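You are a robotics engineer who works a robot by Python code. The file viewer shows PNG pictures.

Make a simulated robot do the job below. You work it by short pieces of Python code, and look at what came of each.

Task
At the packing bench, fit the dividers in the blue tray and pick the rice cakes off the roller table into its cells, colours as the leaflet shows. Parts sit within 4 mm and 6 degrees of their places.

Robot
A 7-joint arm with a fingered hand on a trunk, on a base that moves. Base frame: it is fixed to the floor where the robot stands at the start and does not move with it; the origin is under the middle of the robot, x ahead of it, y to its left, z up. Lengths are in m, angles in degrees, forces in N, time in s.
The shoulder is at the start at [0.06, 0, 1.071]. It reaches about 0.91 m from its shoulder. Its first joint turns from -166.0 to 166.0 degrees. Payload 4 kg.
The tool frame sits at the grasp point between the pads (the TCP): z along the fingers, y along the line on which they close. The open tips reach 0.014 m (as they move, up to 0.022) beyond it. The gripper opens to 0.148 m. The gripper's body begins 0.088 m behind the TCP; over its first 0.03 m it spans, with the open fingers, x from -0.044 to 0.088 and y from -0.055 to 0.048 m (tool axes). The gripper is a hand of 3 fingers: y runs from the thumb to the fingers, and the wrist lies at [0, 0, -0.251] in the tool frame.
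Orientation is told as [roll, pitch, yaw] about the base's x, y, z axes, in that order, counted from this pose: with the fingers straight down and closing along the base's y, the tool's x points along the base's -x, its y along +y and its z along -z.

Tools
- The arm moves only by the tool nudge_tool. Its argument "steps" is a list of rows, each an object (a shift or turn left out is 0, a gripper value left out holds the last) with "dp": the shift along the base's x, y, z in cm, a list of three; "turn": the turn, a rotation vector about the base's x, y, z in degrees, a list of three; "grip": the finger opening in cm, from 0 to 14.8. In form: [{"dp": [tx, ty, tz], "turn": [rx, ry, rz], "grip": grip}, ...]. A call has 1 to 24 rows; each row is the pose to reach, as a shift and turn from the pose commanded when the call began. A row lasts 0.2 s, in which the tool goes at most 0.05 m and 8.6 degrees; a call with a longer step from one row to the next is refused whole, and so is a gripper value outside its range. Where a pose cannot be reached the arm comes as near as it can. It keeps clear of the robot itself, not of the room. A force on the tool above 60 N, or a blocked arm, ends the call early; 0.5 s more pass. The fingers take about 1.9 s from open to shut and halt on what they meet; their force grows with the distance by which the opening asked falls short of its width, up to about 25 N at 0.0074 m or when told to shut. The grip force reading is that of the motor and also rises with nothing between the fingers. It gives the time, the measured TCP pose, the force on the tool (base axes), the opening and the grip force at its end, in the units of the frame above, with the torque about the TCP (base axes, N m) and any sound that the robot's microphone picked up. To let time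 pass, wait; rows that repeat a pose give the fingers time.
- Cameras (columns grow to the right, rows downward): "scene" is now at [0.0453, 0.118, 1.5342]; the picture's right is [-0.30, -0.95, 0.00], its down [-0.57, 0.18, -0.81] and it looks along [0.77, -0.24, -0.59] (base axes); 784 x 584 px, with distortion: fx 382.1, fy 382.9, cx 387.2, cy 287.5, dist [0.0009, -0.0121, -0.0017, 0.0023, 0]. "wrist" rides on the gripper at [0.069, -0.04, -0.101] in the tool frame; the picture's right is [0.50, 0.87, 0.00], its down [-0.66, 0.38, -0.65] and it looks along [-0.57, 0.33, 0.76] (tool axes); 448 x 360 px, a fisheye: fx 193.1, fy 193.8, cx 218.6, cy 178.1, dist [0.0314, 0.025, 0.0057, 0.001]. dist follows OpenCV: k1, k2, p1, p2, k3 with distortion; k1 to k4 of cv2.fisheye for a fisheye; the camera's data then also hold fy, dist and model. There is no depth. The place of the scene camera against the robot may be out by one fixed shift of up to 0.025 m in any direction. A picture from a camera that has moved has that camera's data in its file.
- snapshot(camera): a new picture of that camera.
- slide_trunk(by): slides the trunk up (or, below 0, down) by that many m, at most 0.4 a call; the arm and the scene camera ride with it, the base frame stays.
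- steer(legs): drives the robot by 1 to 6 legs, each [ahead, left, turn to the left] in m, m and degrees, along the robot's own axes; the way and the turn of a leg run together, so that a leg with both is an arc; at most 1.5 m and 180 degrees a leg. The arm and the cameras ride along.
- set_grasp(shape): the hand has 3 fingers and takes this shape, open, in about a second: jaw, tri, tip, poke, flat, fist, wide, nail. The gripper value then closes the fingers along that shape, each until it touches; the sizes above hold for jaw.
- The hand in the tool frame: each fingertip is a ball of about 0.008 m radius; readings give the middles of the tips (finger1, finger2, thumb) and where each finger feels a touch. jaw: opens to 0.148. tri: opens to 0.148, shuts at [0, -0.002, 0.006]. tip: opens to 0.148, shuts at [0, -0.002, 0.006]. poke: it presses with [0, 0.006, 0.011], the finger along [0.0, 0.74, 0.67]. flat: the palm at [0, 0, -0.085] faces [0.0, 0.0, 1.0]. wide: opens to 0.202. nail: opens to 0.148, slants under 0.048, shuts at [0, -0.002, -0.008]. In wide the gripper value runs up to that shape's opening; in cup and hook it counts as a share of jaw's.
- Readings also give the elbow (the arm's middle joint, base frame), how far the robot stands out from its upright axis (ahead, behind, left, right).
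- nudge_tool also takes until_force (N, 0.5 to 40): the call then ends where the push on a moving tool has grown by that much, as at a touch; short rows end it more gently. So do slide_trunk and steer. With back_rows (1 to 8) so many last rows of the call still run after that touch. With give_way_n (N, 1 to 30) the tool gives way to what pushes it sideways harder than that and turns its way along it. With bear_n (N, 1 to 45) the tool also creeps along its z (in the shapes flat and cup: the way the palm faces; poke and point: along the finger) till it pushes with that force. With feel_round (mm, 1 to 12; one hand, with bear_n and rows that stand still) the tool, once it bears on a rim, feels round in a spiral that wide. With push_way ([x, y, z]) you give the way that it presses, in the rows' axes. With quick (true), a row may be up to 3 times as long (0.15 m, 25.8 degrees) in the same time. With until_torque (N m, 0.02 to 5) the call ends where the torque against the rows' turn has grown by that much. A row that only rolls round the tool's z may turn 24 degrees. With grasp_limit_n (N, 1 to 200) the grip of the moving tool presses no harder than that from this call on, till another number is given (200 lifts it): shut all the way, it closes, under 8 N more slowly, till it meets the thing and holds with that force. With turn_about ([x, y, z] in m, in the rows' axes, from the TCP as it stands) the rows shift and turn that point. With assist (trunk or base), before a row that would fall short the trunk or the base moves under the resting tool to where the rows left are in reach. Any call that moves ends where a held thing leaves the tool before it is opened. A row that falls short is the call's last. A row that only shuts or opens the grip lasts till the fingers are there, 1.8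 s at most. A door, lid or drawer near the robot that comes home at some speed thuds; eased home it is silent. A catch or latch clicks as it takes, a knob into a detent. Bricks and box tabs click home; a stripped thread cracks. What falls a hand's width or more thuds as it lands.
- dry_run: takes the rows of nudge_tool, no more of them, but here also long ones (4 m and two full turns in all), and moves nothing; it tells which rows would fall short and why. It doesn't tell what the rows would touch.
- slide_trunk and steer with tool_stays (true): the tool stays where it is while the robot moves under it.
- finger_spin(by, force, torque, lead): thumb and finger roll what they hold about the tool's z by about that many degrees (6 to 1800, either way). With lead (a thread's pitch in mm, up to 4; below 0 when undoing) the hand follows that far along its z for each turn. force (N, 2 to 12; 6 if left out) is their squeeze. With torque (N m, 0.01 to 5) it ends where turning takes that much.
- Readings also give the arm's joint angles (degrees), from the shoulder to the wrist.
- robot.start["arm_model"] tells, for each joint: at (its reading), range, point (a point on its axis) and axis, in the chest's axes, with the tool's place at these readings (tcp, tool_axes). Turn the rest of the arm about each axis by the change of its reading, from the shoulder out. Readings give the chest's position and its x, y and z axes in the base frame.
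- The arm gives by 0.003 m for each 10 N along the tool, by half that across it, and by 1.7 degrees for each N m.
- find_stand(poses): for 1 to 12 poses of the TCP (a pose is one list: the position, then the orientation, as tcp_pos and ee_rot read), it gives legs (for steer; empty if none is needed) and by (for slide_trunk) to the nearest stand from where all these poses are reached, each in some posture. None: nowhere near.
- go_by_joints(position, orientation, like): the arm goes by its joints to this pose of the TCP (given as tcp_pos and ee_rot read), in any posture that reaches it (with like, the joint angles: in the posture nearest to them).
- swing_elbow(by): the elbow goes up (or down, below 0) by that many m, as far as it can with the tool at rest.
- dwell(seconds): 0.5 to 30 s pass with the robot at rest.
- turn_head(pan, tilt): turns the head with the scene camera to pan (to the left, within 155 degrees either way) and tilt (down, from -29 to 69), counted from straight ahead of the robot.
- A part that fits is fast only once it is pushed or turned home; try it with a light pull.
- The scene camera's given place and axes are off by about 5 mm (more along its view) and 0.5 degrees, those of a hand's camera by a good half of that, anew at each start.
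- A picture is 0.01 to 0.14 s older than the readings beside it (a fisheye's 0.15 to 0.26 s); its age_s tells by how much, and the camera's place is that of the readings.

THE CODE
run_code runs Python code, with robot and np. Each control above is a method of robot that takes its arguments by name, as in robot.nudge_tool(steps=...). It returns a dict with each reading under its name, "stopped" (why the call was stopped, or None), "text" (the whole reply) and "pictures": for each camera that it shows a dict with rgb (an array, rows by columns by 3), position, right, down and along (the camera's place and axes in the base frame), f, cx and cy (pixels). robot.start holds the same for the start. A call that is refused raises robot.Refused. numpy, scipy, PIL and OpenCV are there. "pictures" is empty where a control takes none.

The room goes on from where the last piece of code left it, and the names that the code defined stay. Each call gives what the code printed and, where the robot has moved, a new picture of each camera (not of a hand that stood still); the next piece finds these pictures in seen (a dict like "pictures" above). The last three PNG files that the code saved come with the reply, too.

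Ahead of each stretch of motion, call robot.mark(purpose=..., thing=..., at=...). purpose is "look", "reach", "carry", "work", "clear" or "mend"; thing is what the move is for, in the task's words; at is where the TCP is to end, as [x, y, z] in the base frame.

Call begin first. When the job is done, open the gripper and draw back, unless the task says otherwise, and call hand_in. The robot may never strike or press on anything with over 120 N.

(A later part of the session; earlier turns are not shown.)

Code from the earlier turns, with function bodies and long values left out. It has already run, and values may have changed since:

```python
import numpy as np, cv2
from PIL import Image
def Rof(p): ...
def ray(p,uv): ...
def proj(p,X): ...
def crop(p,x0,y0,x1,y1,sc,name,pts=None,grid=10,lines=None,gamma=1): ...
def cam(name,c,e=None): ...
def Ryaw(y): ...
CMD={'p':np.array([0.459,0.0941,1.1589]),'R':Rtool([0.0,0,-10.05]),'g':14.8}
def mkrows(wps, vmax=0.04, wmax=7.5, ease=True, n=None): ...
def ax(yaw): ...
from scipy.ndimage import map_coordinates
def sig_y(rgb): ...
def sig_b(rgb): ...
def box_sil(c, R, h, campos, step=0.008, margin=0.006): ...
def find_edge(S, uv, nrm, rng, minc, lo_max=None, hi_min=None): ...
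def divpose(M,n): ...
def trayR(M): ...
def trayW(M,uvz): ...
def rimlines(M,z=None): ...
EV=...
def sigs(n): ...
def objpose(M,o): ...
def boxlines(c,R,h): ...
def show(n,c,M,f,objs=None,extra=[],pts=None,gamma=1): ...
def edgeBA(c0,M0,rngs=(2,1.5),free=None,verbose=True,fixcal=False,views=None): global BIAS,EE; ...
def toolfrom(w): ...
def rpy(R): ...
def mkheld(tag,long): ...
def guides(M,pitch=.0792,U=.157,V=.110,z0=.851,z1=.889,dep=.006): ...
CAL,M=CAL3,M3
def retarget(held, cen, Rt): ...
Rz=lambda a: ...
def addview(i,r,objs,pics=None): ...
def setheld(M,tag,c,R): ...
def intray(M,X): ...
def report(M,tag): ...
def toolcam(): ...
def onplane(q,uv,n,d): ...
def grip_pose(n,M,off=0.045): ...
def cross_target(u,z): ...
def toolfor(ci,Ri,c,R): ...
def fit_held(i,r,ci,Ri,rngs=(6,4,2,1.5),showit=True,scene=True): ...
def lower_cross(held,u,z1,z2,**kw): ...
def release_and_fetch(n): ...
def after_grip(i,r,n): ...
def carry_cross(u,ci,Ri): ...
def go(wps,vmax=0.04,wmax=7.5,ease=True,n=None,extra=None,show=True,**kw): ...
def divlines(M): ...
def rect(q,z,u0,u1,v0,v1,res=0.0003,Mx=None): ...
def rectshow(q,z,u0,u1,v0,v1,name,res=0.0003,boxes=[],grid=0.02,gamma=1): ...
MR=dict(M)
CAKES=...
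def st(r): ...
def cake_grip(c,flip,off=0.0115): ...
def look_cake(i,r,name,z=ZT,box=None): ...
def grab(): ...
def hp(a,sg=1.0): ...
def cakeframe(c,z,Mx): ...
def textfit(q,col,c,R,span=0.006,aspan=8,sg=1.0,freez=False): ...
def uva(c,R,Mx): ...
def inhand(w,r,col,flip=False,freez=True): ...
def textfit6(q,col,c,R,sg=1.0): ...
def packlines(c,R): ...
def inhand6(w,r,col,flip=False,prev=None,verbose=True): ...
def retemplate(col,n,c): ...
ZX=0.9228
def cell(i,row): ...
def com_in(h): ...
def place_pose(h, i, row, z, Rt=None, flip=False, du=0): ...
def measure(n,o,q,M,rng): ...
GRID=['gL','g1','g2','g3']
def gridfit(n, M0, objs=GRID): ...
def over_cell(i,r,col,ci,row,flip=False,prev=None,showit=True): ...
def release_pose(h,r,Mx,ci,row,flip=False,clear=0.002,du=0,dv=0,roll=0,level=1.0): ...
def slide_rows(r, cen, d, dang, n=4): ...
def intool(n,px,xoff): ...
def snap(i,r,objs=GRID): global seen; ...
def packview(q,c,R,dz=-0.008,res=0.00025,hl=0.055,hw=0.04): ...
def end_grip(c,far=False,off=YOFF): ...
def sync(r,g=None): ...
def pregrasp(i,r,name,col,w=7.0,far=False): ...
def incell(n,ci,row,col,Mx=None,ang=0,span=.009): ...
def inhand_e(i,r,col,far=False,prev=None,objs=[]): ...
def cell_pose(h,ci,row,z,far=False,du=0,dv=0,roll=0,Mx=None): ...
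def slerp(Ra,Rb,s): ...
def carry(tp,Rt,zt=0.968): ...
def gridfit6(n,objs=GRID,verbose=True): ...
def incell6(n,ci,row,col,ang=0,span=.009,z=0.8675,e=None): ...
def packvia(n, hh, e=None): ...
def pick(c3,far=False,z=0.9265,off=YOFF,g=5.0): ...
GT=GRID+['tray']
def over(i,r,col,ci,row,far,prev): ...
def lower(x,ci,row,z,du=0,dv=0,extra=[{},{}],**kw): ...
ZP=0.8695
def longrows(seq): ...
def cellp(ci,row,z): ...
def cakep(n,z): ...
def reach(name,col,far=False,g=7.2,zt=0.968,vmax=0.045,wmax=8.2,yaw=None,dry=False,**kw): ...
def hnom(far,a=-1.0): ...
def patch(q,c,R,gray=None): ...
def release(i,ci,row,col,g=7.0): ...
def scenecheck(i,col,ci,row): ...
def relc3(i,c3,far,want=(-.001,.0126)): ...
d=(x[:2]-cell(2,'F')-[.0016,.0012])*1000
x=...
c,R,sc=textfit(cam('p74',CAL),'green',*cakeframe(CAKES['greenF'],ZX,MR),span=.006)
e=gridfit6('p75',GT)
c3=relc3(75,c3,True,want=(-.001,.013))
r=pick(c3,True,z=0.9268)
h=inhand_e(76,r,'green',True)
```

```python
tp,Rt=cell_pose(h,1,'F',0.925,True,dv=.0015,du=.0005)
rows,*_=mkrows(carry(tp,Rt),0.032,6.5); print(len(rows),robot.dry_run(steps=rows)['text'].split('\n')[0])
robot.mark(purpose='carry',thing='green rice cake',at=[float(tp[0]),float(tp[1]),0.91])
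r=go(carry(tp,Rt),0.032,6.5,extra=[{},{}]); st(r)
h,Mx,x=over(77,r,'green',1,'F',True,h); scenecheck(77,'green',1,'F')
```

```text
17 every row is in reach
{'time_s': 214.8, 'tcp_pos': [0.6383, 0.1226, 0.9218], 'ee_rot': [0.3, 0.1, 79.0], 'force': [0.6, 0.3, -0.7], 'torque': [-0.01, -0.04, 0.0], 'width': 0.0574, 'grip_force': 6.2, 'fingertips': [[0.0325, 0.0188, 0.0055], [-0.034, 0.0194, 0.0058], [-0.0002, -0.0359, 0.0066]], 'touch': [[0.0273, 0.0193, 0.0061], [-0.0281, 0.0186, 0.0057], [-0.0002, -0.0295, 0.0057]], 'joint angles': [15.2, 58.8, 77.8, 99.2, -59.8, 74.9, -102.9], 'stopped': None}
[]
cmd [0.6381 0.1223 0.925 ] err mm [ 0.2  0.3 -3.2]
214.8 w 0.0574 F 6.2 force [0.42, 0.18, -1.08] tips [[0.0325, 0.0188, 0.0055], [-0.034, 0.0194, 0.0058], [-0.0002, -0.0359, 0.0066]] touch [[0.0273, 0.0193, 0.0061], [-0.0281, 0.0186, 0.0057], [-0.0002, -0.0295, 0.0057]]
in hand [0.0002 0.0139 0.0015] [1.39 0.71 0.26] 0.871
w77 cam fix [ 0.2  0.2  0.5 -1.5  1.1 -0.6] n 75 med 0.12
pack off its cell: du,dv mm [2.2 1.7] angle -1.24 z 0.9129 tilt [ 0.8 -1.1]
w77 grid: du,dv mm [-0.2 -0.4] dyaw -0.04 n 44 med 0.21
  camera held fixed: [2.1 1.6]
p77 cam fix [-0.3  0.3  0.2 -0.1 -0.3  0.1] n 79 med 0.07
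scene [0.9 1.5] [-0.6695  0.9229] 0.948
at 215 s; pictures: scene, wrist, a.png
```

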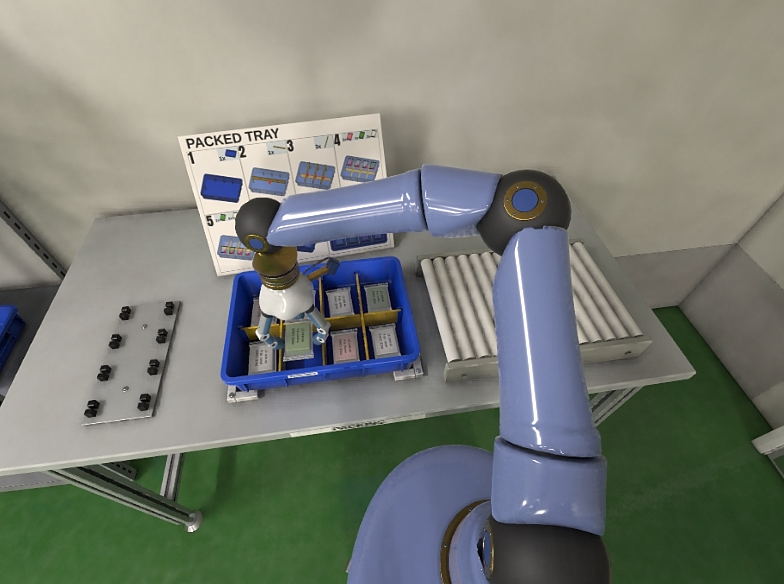

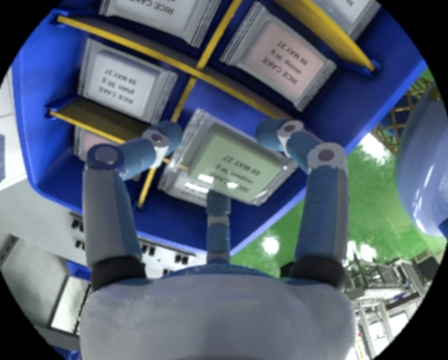

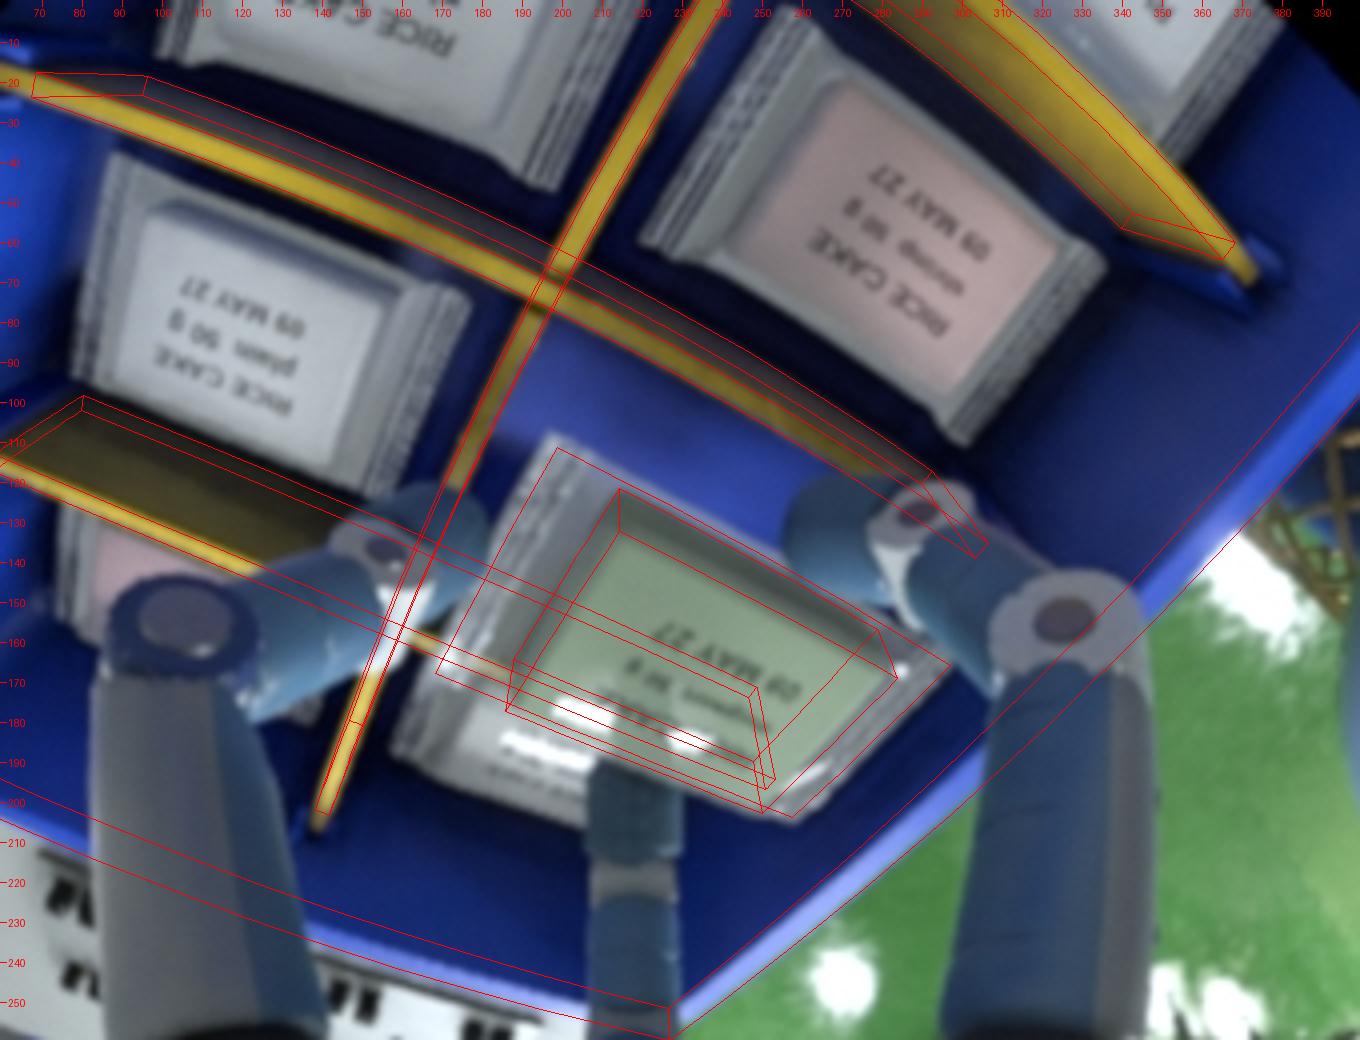

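```python
r=lower(x,1,'F',0.912,du=.001,dv=.001); st(r)
h,Mx,x=over(78,r,'green',1,'F',True,h); scenecheck(78,'green',1,'F')
d=(x[:2]-cell(1,'F')-[.001,.0012])*1000
if np.linalg.norm(d)<1.8 and not r['stopped']: r,x=release(79,1,'F','green',7.2)
```

```text
{'time_s': 215.9, 'tcp_pos': [0.6373, 0.1221, 0.9105], 'ee_rot': [0.2, 0.0, 80.1], 'force': [-0.2, 0.2, -0.9], 'torque': [-0.01, 0.04, -0.02], 'width': 0.0583, 'grip_force': 5.8, 'fingertips': [[0.0325, 0.0188, 0.0055], [-0.0315, 0.0183, 0.0053], [-0.0002, -0.0359, 0.0066]], 'touch': [[0.0271, 0.0199, 0.0056], [-0.0269, 0.0184, 0.0066], [0.0004, -0.0304, 0.0059]], 'joint angles': [15.2, 59.6, 76.8, 100.2, -60.9, 73.6, -103.5], 'stopped': None}
[]
cmd [0.6373 0.1216 0.912 ] err mm [ 0.   0.5 -1.5]
215.9 w 0.0583 F 5.8 force [0.54, 0.02, -0.38] tips [[0.0325, 0.0188, 0.0055], [-0.0315, 0.0183, 0.0053], [-0.0002, -0.0359, 0.0066]] touch [[0.0271, 0.0199, 0.0056], [-0.0269, 0.0184, 0.0066], [0.0004, -0.0304, 0.0059]]
in hand [-0.0004  0.0144  0.0022] [ 0.95  0.23 -0.05] 0.872
w78 cam fix [-0.3 -0.  -0.6 -0.5  1.8 -1.4] n 74 med 0.15
pack off its cell: du,dv mm [0.6 0.5] angle 0.29 z 0.8993 tilt [ 0.2 -0.6]
w78 grid: du,dv mm [0.1 0.1] dyaw 0.31 n 46 med 0.19
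  camera held fixed: [0.8 0.7]
p78 cam fix [-0.  -0.1  0.  -0.   0.3  0.6] n 75 med 0.05
scene [-0.   1.2] [0.7064 0.9093] 0.954
217.3 w 0.0711 F 0.0 force [-0.15, -0.07, -0.04] tips [[0.0375, 0.0219, 0.0052], [-0.0388, 0.0225, 0.0063], [-0.0002, -0.0427, 0.0061]] touch None
[]
w79 cam fix [-0.5  0.  -0.3 -1.1  2.5 -2.3] n 63 med 0.11
w79 F 2 green du,dv mm [-0.5  2.4] angle 0.0 score 0.948 | free z 0.8659 [1.2 1.1]
at release [0.7 0.5] [0.2183 0.8998]
at 217 s; pictures: scene, wrist, a.png
```

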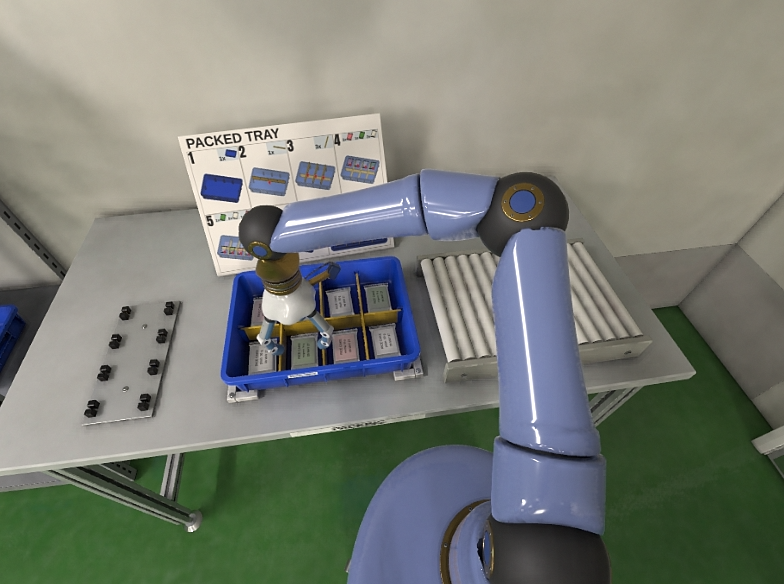

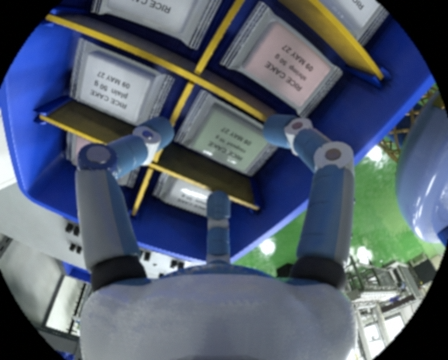

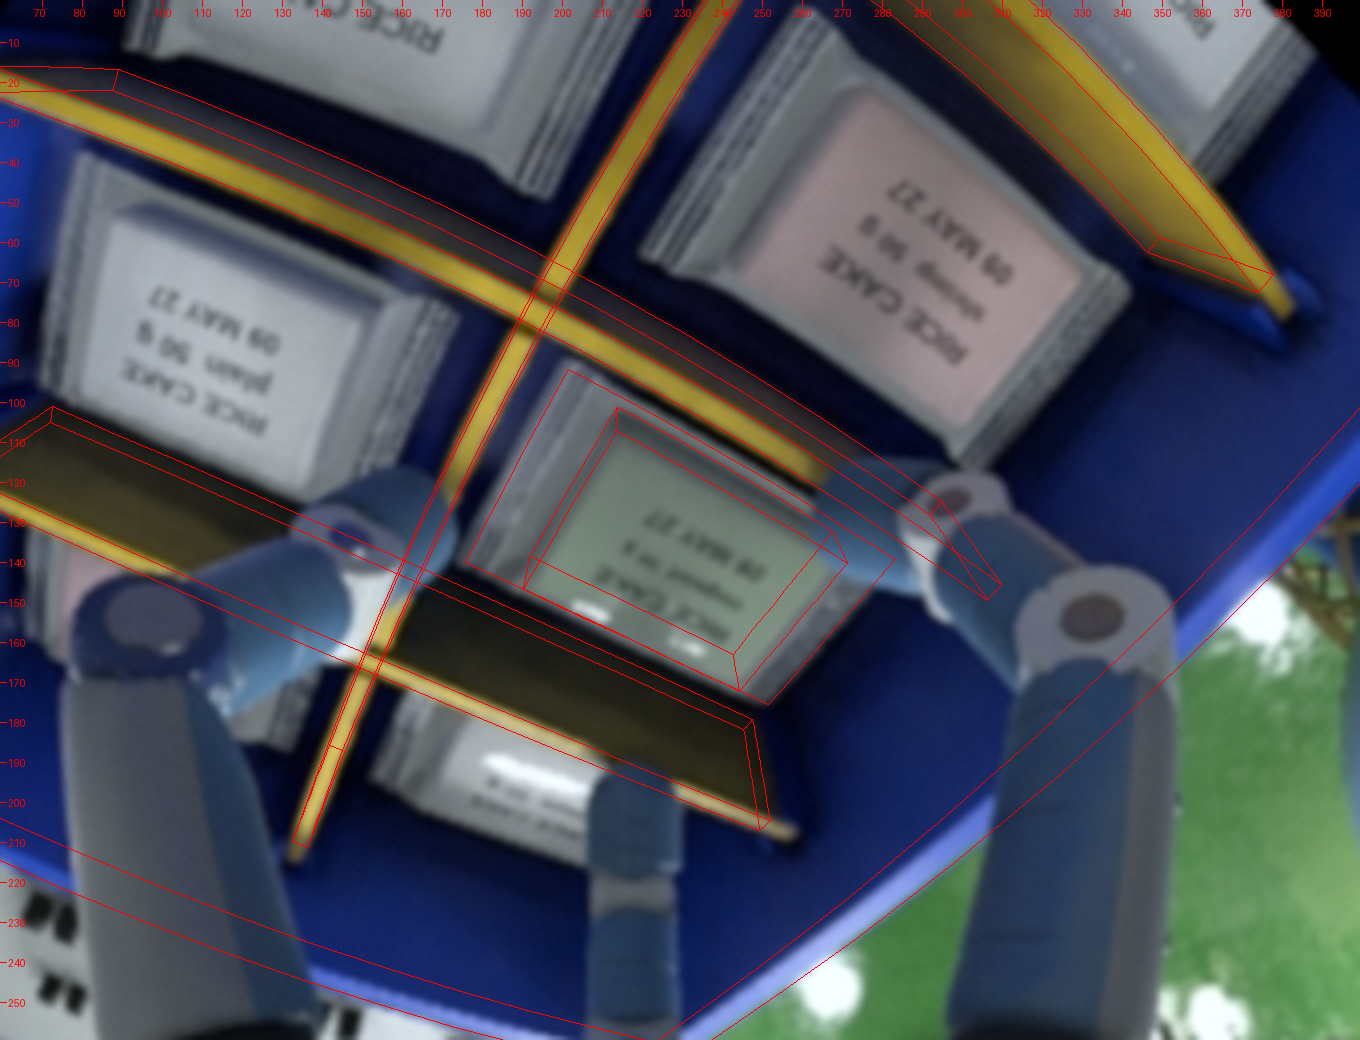

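```python
def pinhole(q,px,f=900,size=(1100,900),up=np.array([0,0,1.])):
    d=ray(q,[px])[0]; rgt=np.cross(d,up); rgt/=np.linalg.norm(rgt); dn=np.cross(d,rgt)
    X,Y=np.meshgrid(np.arange(size[0])-size[0]/2,np.arange(size[1])-size[1]/2)
    P=q['position']+(d*f+X.reshape(-1,1)*rgt+Y.reshape(-1,1)*dn)/f*0.2
    uv=proj(q,P).reshape(size[1],size[0],2).astype(np.float32); return cv2.remap(q['rgb'],uv[...,0],uv[...,1],cv2.INTER_CUBIC)
A=pinhole(cam('w59',CAL),(372,200),f=1300); Image.fromarray(A).save('a.png')
crop(cam('p75',CAL),200,105,400,280,6,'b.png')
```

```text
at 217 s; pictures: a.png, b.png
```

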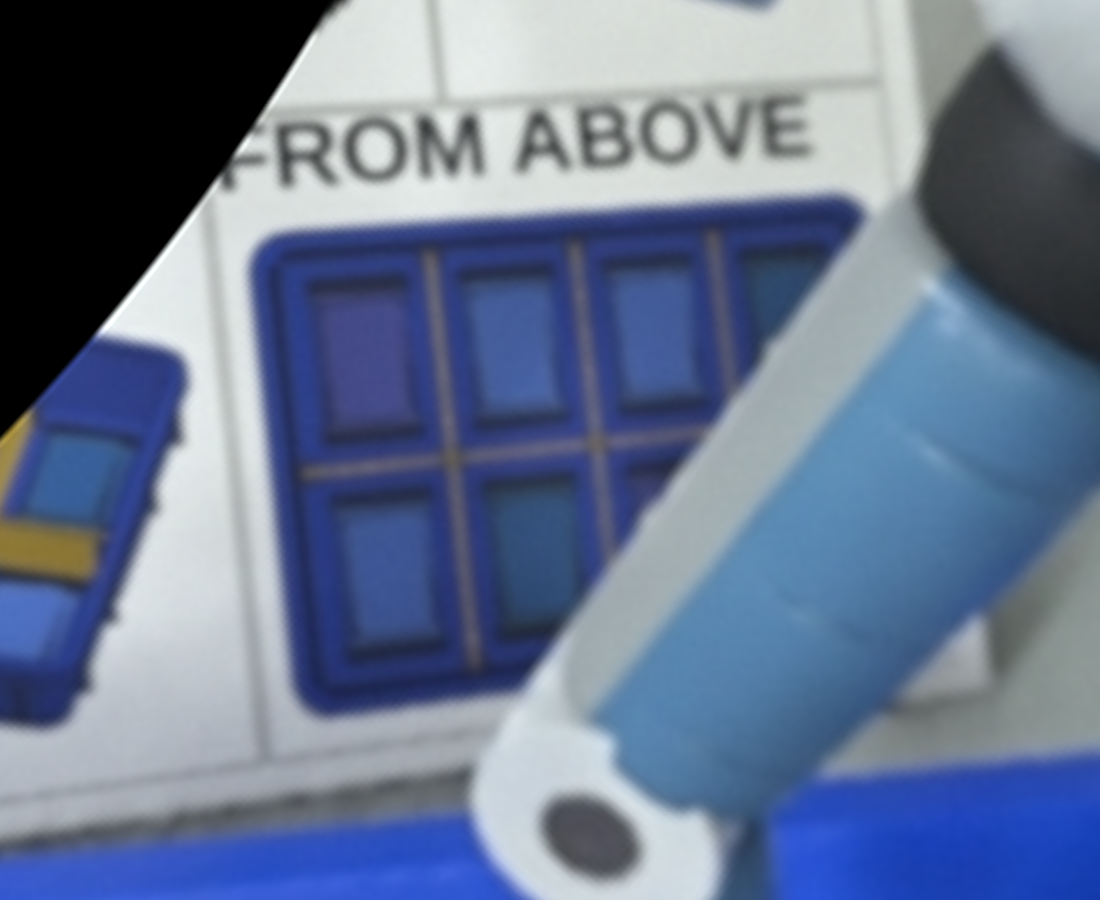

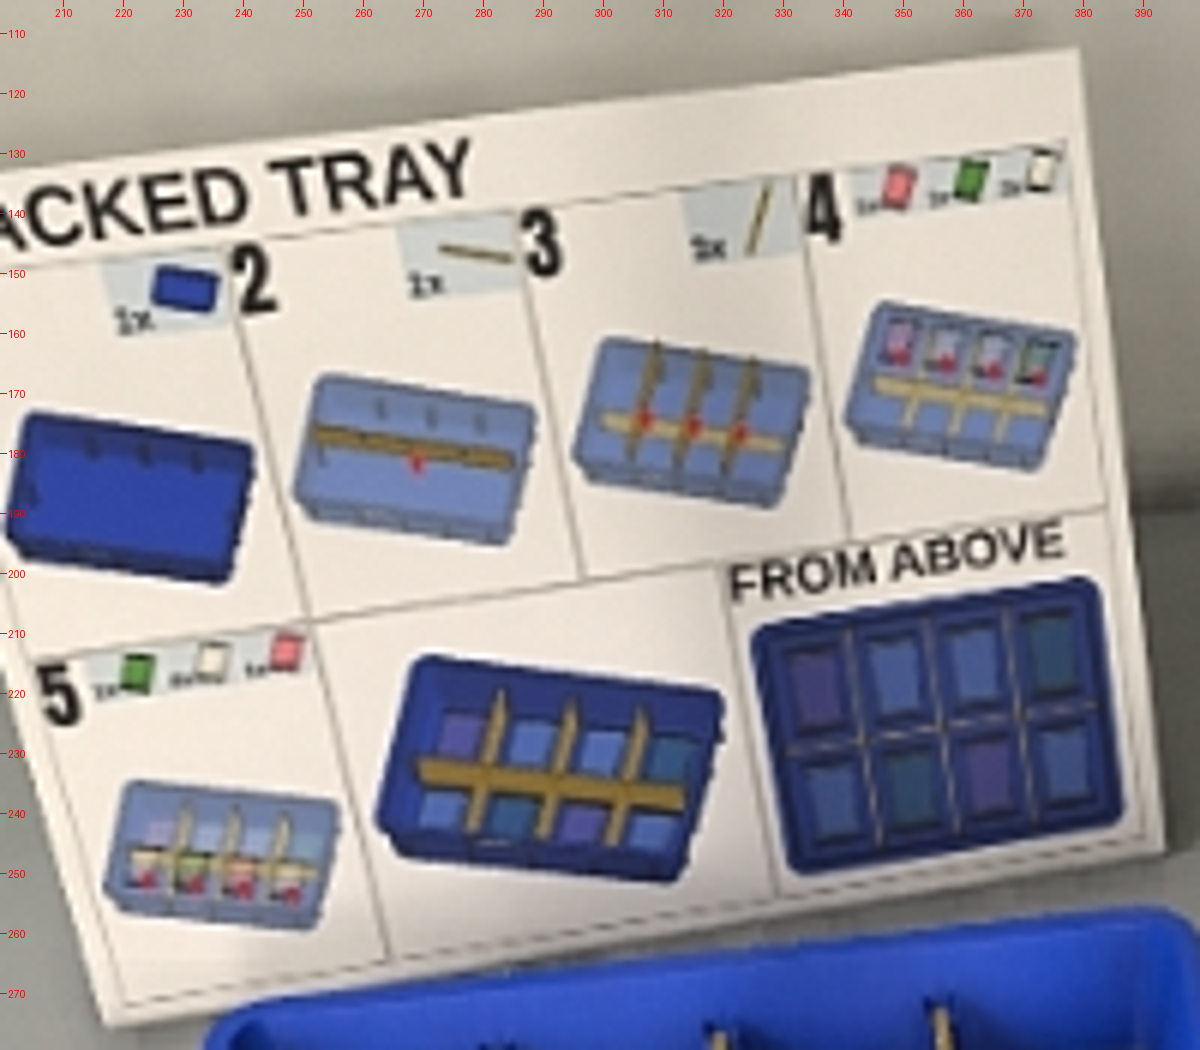

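```python
def leaf(q,pts,uvs,res=0.0005):
    # homography from drawing (u right, v up; metres of the real tray) to rays
    D=ray(q,pts); Rq=Rof(q); d0=D.mean(0); d0/=np.linalg.norm(d0); a=np.cross(d0,[0,0,1.]); a/=np.linalg.norm(a); b=np.cross(d0,a); B=np.array([a,b,d0])
    n=(D@B.T); n=n[:,:2]/n[:,2:]
    H,_=cv2.findHomography(np.array(uvs,float),n); return H,B
def leafimg(q,H,B,U,V):
    n=np.c_[U.ravel(),V.ravel(),np.ones(U.size)]@H.T; n/=n[:,2:]; P=q['position']+(n@B)*.2
    uv=proj(q,P); return np.stack([map_coordinates(q['rgb'][...,k].astype(float),[uv[:,1],uv[:,0]],order=3,prefilter=True) for k in range(3)],-1).reshape(U.shape+(3,))
q=cam('w59',CAL); d=ray(q,[(372,200)])[0]; rgt=np.cross(d,[0,0,1.]); rgt/=np.linalg.norm(rgt); dn=np.cross(d,rgt)
def back(x,y): return proj(q,[q['position']+(d*1300+(x-550)*rgt+(y-450)*dn)/1300*.2])[0]
pts=[back(*p) for p in((430,252),(473,668),(452,459),(596,443),(575,241),(713,231),(303,474))]
uvs=[(-.0795,.110),(-.0795,-.110),(-.0795,0),(0,0),(0,.110),(.0795,.110),(-.157,0)]
H,B=leaf(q,pts,uvs)
us=np.arange(-.19,.19,.0005); vs=np.arange(.14,-.14,-.0005); U,V=np.meshgrid(us,vs)
I=leafimg(q,H,B,U,V); Image.fromarray(np.clip(I*1.5,0,255).astype(np.uint8)).resize((1520,1120)).save('a.png')
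from scipy.ndimage import gaussian_filter1d
def sub(y,i): return i+0.5*(y[i-1]-y[i+1])/(y[i-1]-2*y[i]+y[i+1])
def column(I,u0):
    m=abs(us-u0)<.014; P=I[:,m].mean(1); lum=P.sum(1); g=np.abs(np.gradient(gaussian_filter1d(P[:,0]+P[:,1],1.5)))
    f=lambda y,v0,w:(lambda idx:np.interp(sub(y,idx[np.argmax(y[idx])]),np.arange(len(vs)),vs))(np.where(abs(vs-v0)<w)[0])
    top,bot=f(g,.126,.007),f(g,-.126,.007); mid=f(gaussian_filter1d(P[:,0],1.5),0,.005)
    dark=-gaussian_filter1d(lum,1.5); cr=[f(dark,v,.006) for v in(.097,.016,-.016,-.097)]
    return np.round(np.array([top,bot,mid]+cr)*1000,1),P
for u0 in(-.119,-.04): 
    o,P=column(I,u0); print(o,'row spacing/2',((o[3]+o[4])-(o[5]+o[6]))/4*252.7/(o[0]-o[1]))
```

```text
[ 126.  -124.8    0.3   96.    16.4  -15.7  -95.5] row spacing/2 56.323484848484846
[125.8 -74.7   0.2  96.5  16.  -16.7 -93.2] row spacing/2 70.07541147132169
at 217 s; pictures: a.png
```

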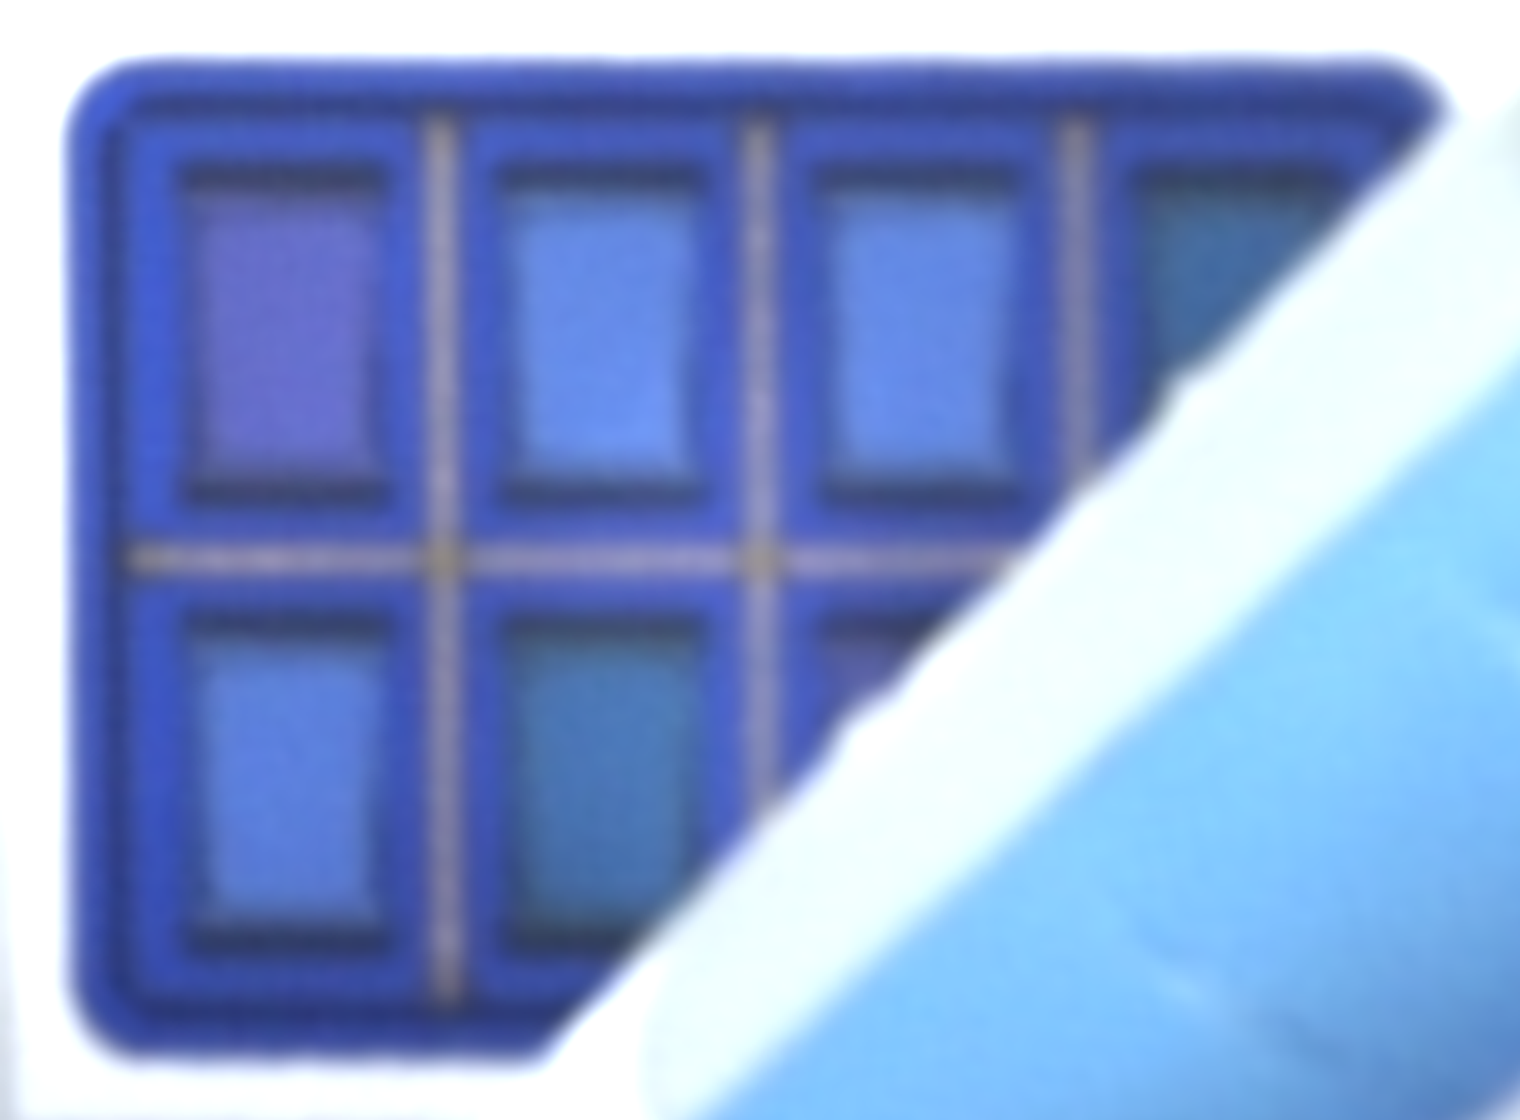

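```python
import io,contextlib
LAY={('B',0):'pink',('B',1):'white',('B',2):'white',('B',3):'green',('F',0):'white',('F',1):'green',('F',2):'pink',('F',3):'white'}
def survey(views,which,z=ZP):
    out={}
    for n in views:
        e=gridfit6(n,GT,verbose=False); q=cam(n,CAL,e)
        for (row,ci) in which:
            c0,R0=cakeframe((*cell(ci,row),0),z,M); uv=proj(q,[c0])[0]
            if not(25<uv[0]<q['rgb'].shape[1]-25 and 25<uv[1]<q['rgb'].shape[0]-25): continue
            c,R,sc=textfit(q,LAY[row,ci],c0,R0,span=.003,aspan=4); x=uva(c,R,M)
            if sc>0.9: out.setdefault((row,ci),[]).append((n,*np.round((x[:2]-cell(ci,row))*1000,1),round((x[2]+90)%180-90,1),round(sc,2)))
    return out
o=survey(['w57','w58','w59','w72','w73','w74','w77','w78','w79','p65','p70','p75','p79'],[('B',2),('B',1),('F',1),('F',3)])
for k,v in o.items(): print(k,[tuple(map(lambda a:a if isinstance(a,str) else float(a),t)) for t in v])
for n in('p65','p70','p75'):
    a_=gridfit(n,M,GRID); b_=gridfit(n,M,['tray'])
```

```text
('B', 2) [('w57', 1.8, -2.1, 3.4, 0.98), ('w58', 1.8, -2.2, 3.3, 0.98), ('w59', 1.8, -2.1, 3.4, 0.98), ('w72', 1.7, -1.9, 3.4, 0.97), ('w73', 1.8, -1.9, 3.5, 0.97), ('w74', 1.8, -2.0, 3.6, 0.97), ('p65', 2.0, -2.0, 3.6, 0.93), ('p70', 2.0, -2.0, 3.2, 0.93), ('p75', 2.0, -2.1, 3.2, 0.92), ('p79', 2.2, -1.9, 3.5, 0.92)]
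('F', 3) [('w72', 0.6, 1.6, 1.2, 0.95), ('w73', 0.7, 1.4, 1.2, 0.95), ('w74', 0.4, 1.3, 1.3, 0.95), ('p70', 0.4, 1.3, 1.5, 0.94), ('p75', 0.4, 1.3, 1.5, 0.95), ('p79', 0.5, 1.5, 1.2, 0.94)]
('B', 1) [('w77', 1.1, 1.2, 0.1, 0.98), ('w78', 1.1, 1.1, 0.3, 0.98), ('w79', 1.2, 1.3, 0.3, 0.98), ('p65', 1.5, 1.4, 0.3, 0.92), ('p70', 1.4, 1.3, 0.0, 0.94), ('p75', 1.4, 1.1, 0.1, 0.93)]
('F', 1) [('w79', -0.5, 2.4, 0.0, 0.95), ('p79', -0.2, 2.1, 0.1, 0.94)]
p65 grid: du,dv mm [ 0.1 -0.1] dyaw 0.06 n 118 med 0.14
p65 grid: du,dv mm [-0.1  0. ] dyaw -0.0 n 72 med 0.04
p70 grid: du,dv mm [ 0.2 -0. ] dyaw 0.05 n 120 med 0.12
p70 grid: du,dv mm [-0.1  0. ] dyaw -0.0 n 72 med 0.05
p75 grid: du,dv mm [ 0.3 -0.1] dyaw 0.05 n 106 med 0.1
p75 grid: du,dv mm [-0.1 -0. ] dyaw 0.01 n 72 med 0.05
at 217 s; pictures: none, as the robot has not moved
```

```python
p=CMD['p'].copy(); R0=CMD['R'].copy(); end=[0.53,-0.13,1.08]
wps=[([p[0],p[1],0.955],R0,7.2),([p[0]-.015,p[1]-.03,1.0],R0,10),(end,R0,14.8)]
rows,*_=mkrows(wps,0.04,7); print(robot.dry_run(steps=rows)['text'].split('\n')[0])
robot.mark(purpose='clear',thing='packed tray',at=end)
r=go(wps,0.04,7,extra=[{}])
snap(80,r,GT)
o=survey(['p80'],list(LAY))
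for k in LAY: print(k,LAY[k],[tuple(map(lambda a:a if isinstance(a,str) else float(a),t)) for t in o.get(k,[])])
e=gridfit6('p80',GT); EE['p80']=e
show('p80',CAL,M,(210,245,435,410,6,'a.png'),objs=GRID)
crop(cam('p80',CAL),210,245,435,410,6,'b.png')
```

```text
every row is in reach
{'time_s': 220.0, 'tcp_pos': [0.5314, -0.1304, 1.0793], 'ee_rot': [0.2, 0.0, 80.1], 'force': [-0.7, 0.0, -0.5], 'torque': [0.0, 0.02, -0.02], 'width': 0.1456, 'grip_force': 0.1, 'fingertips': [[0.0703, 0.041, 0.0058], [-0.0709, 0.0406, 0.0062], [0.0001, -0.0824, 0.0052]], 'joint angles': [72.3, 54.4, 114.5, 113.7, -47.7, 94.5, -129.6], 'stopped': None}
[]
cmd [ 0.53 -0.13  1.08] err mm [ 1.4 -0.4 -0.7]
('B', 0) pink [('p80', 2.0, -0.2, -1.6, 0.91)]
('B', 1) white [('p80', 1.5, 1.3, 0.2, 0.94)]
('B', 2) white [('p80', 2.0, -2.1, 3.5, 0.92)]
('B', 3) green [('p80', 0.3, -0.5, -0.1, 0.95)]
('F', 0) white [('p80', -0.2, -1.3, 1.8, 0.93)]
('F', 1) green [('p80', -0.3, 1.8, 0.2, 0.94)]
('F', 2) pink [('p80', -0.3, -0.4, -0.2, 0.94)]
('F', 3) white [('p80', 0.4, 1.2, 1.3, 0.95)]
p80 cam fix [-0.1  1.   0.  -0.3 -1.1 -0.1] n 167 med 0.08
at 220 s; pictures: scene, wrist, a.png, b.png
```

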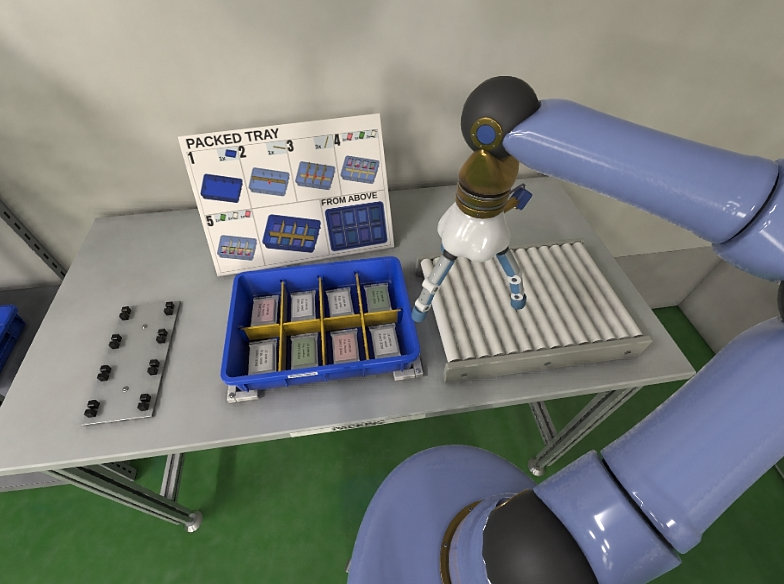

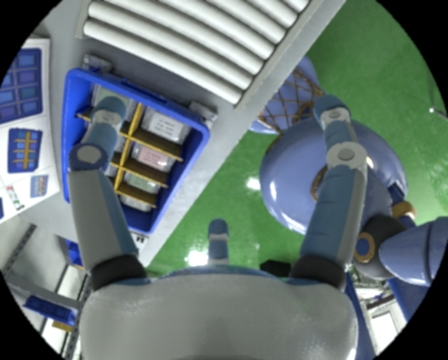

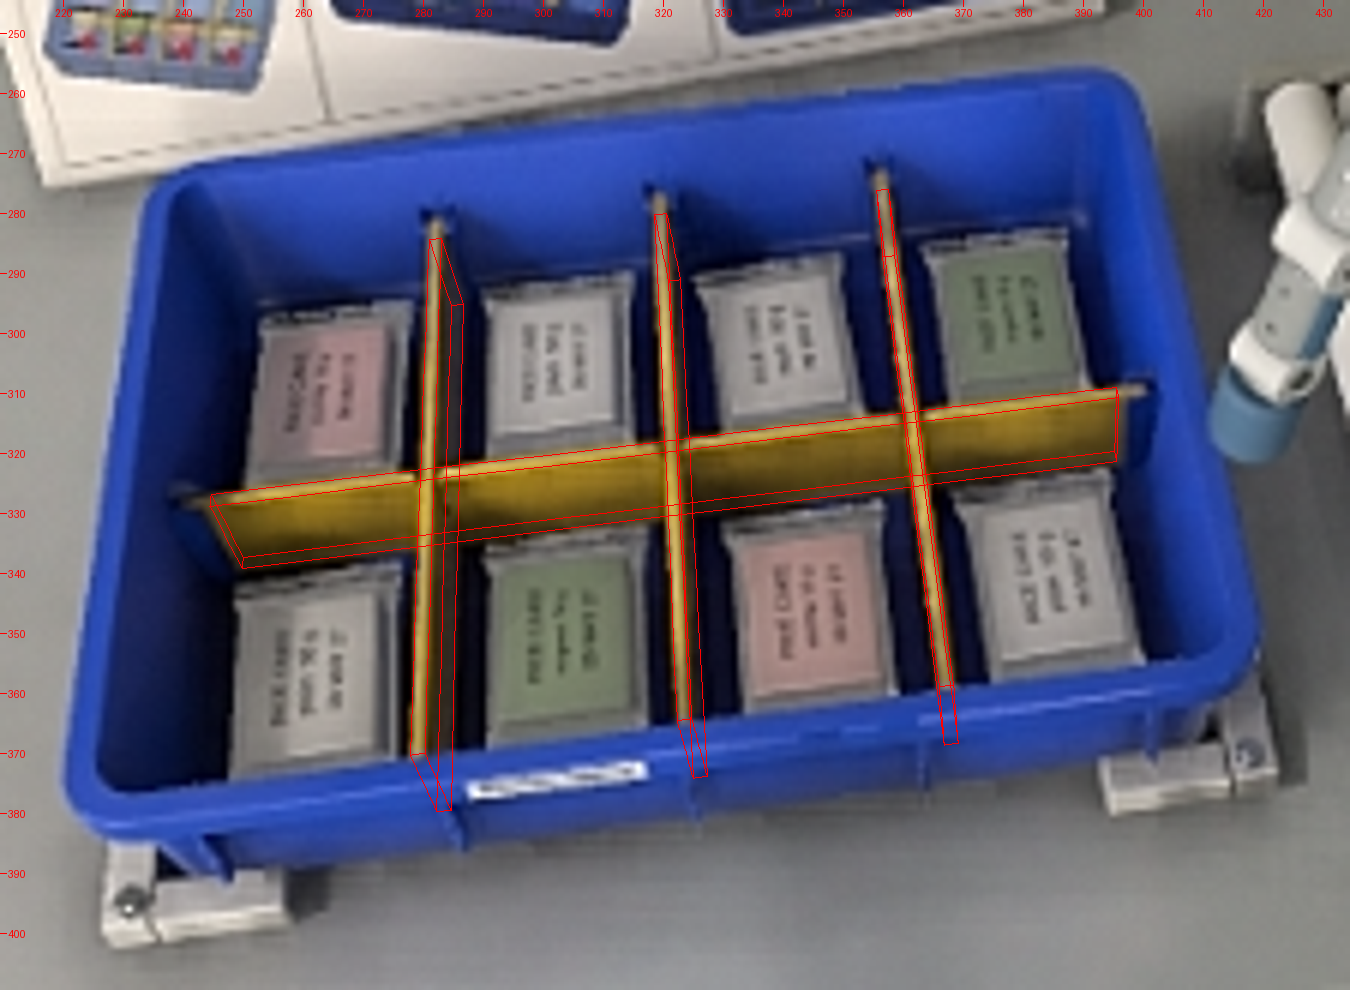

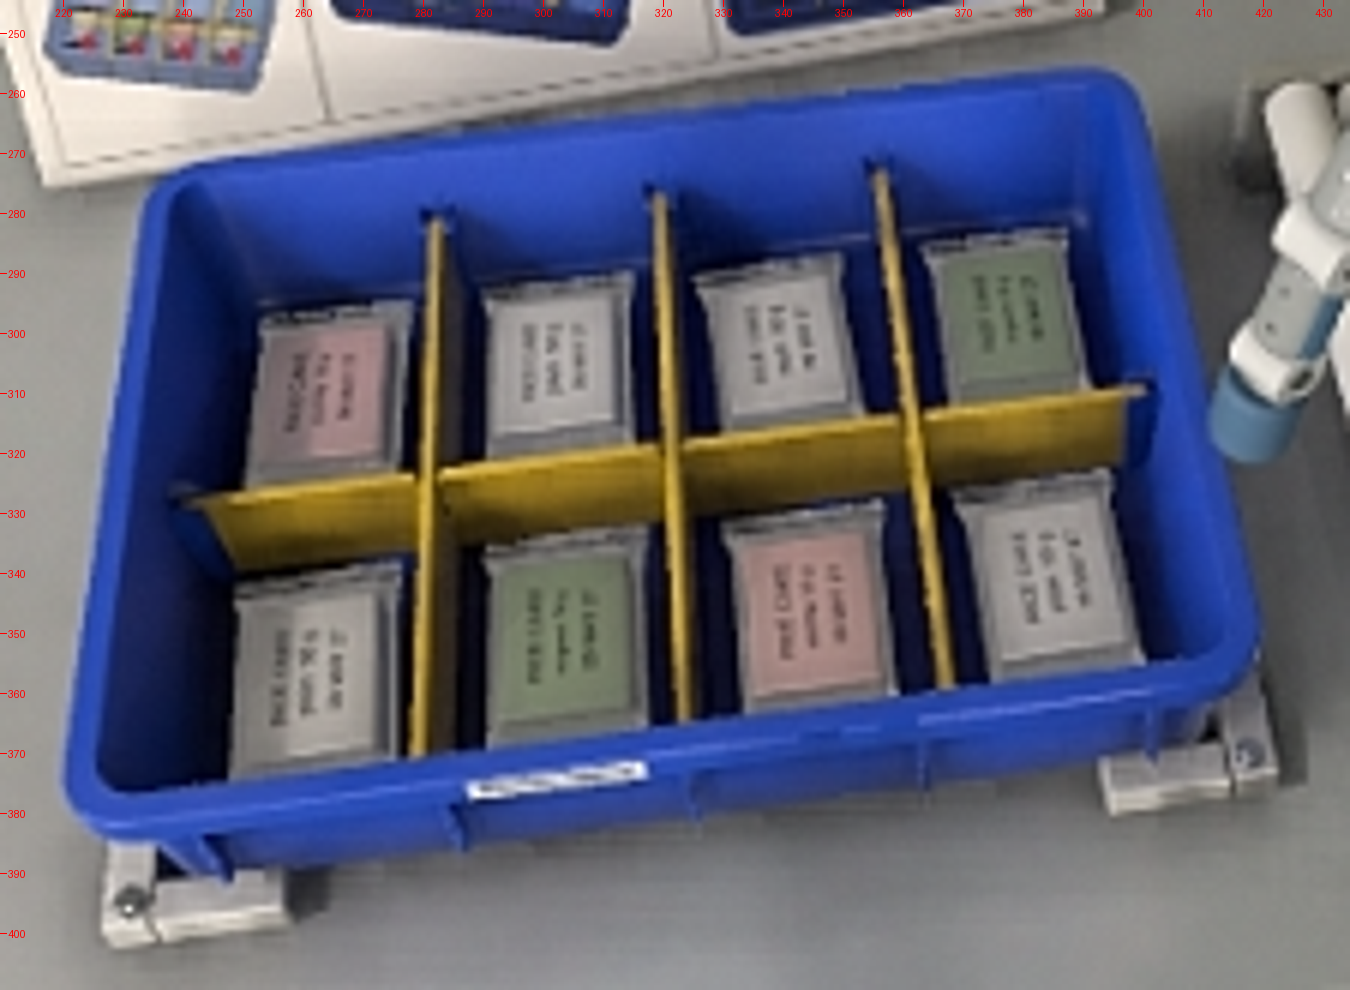

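Request:
hand_in()

```text
Handed in.
```

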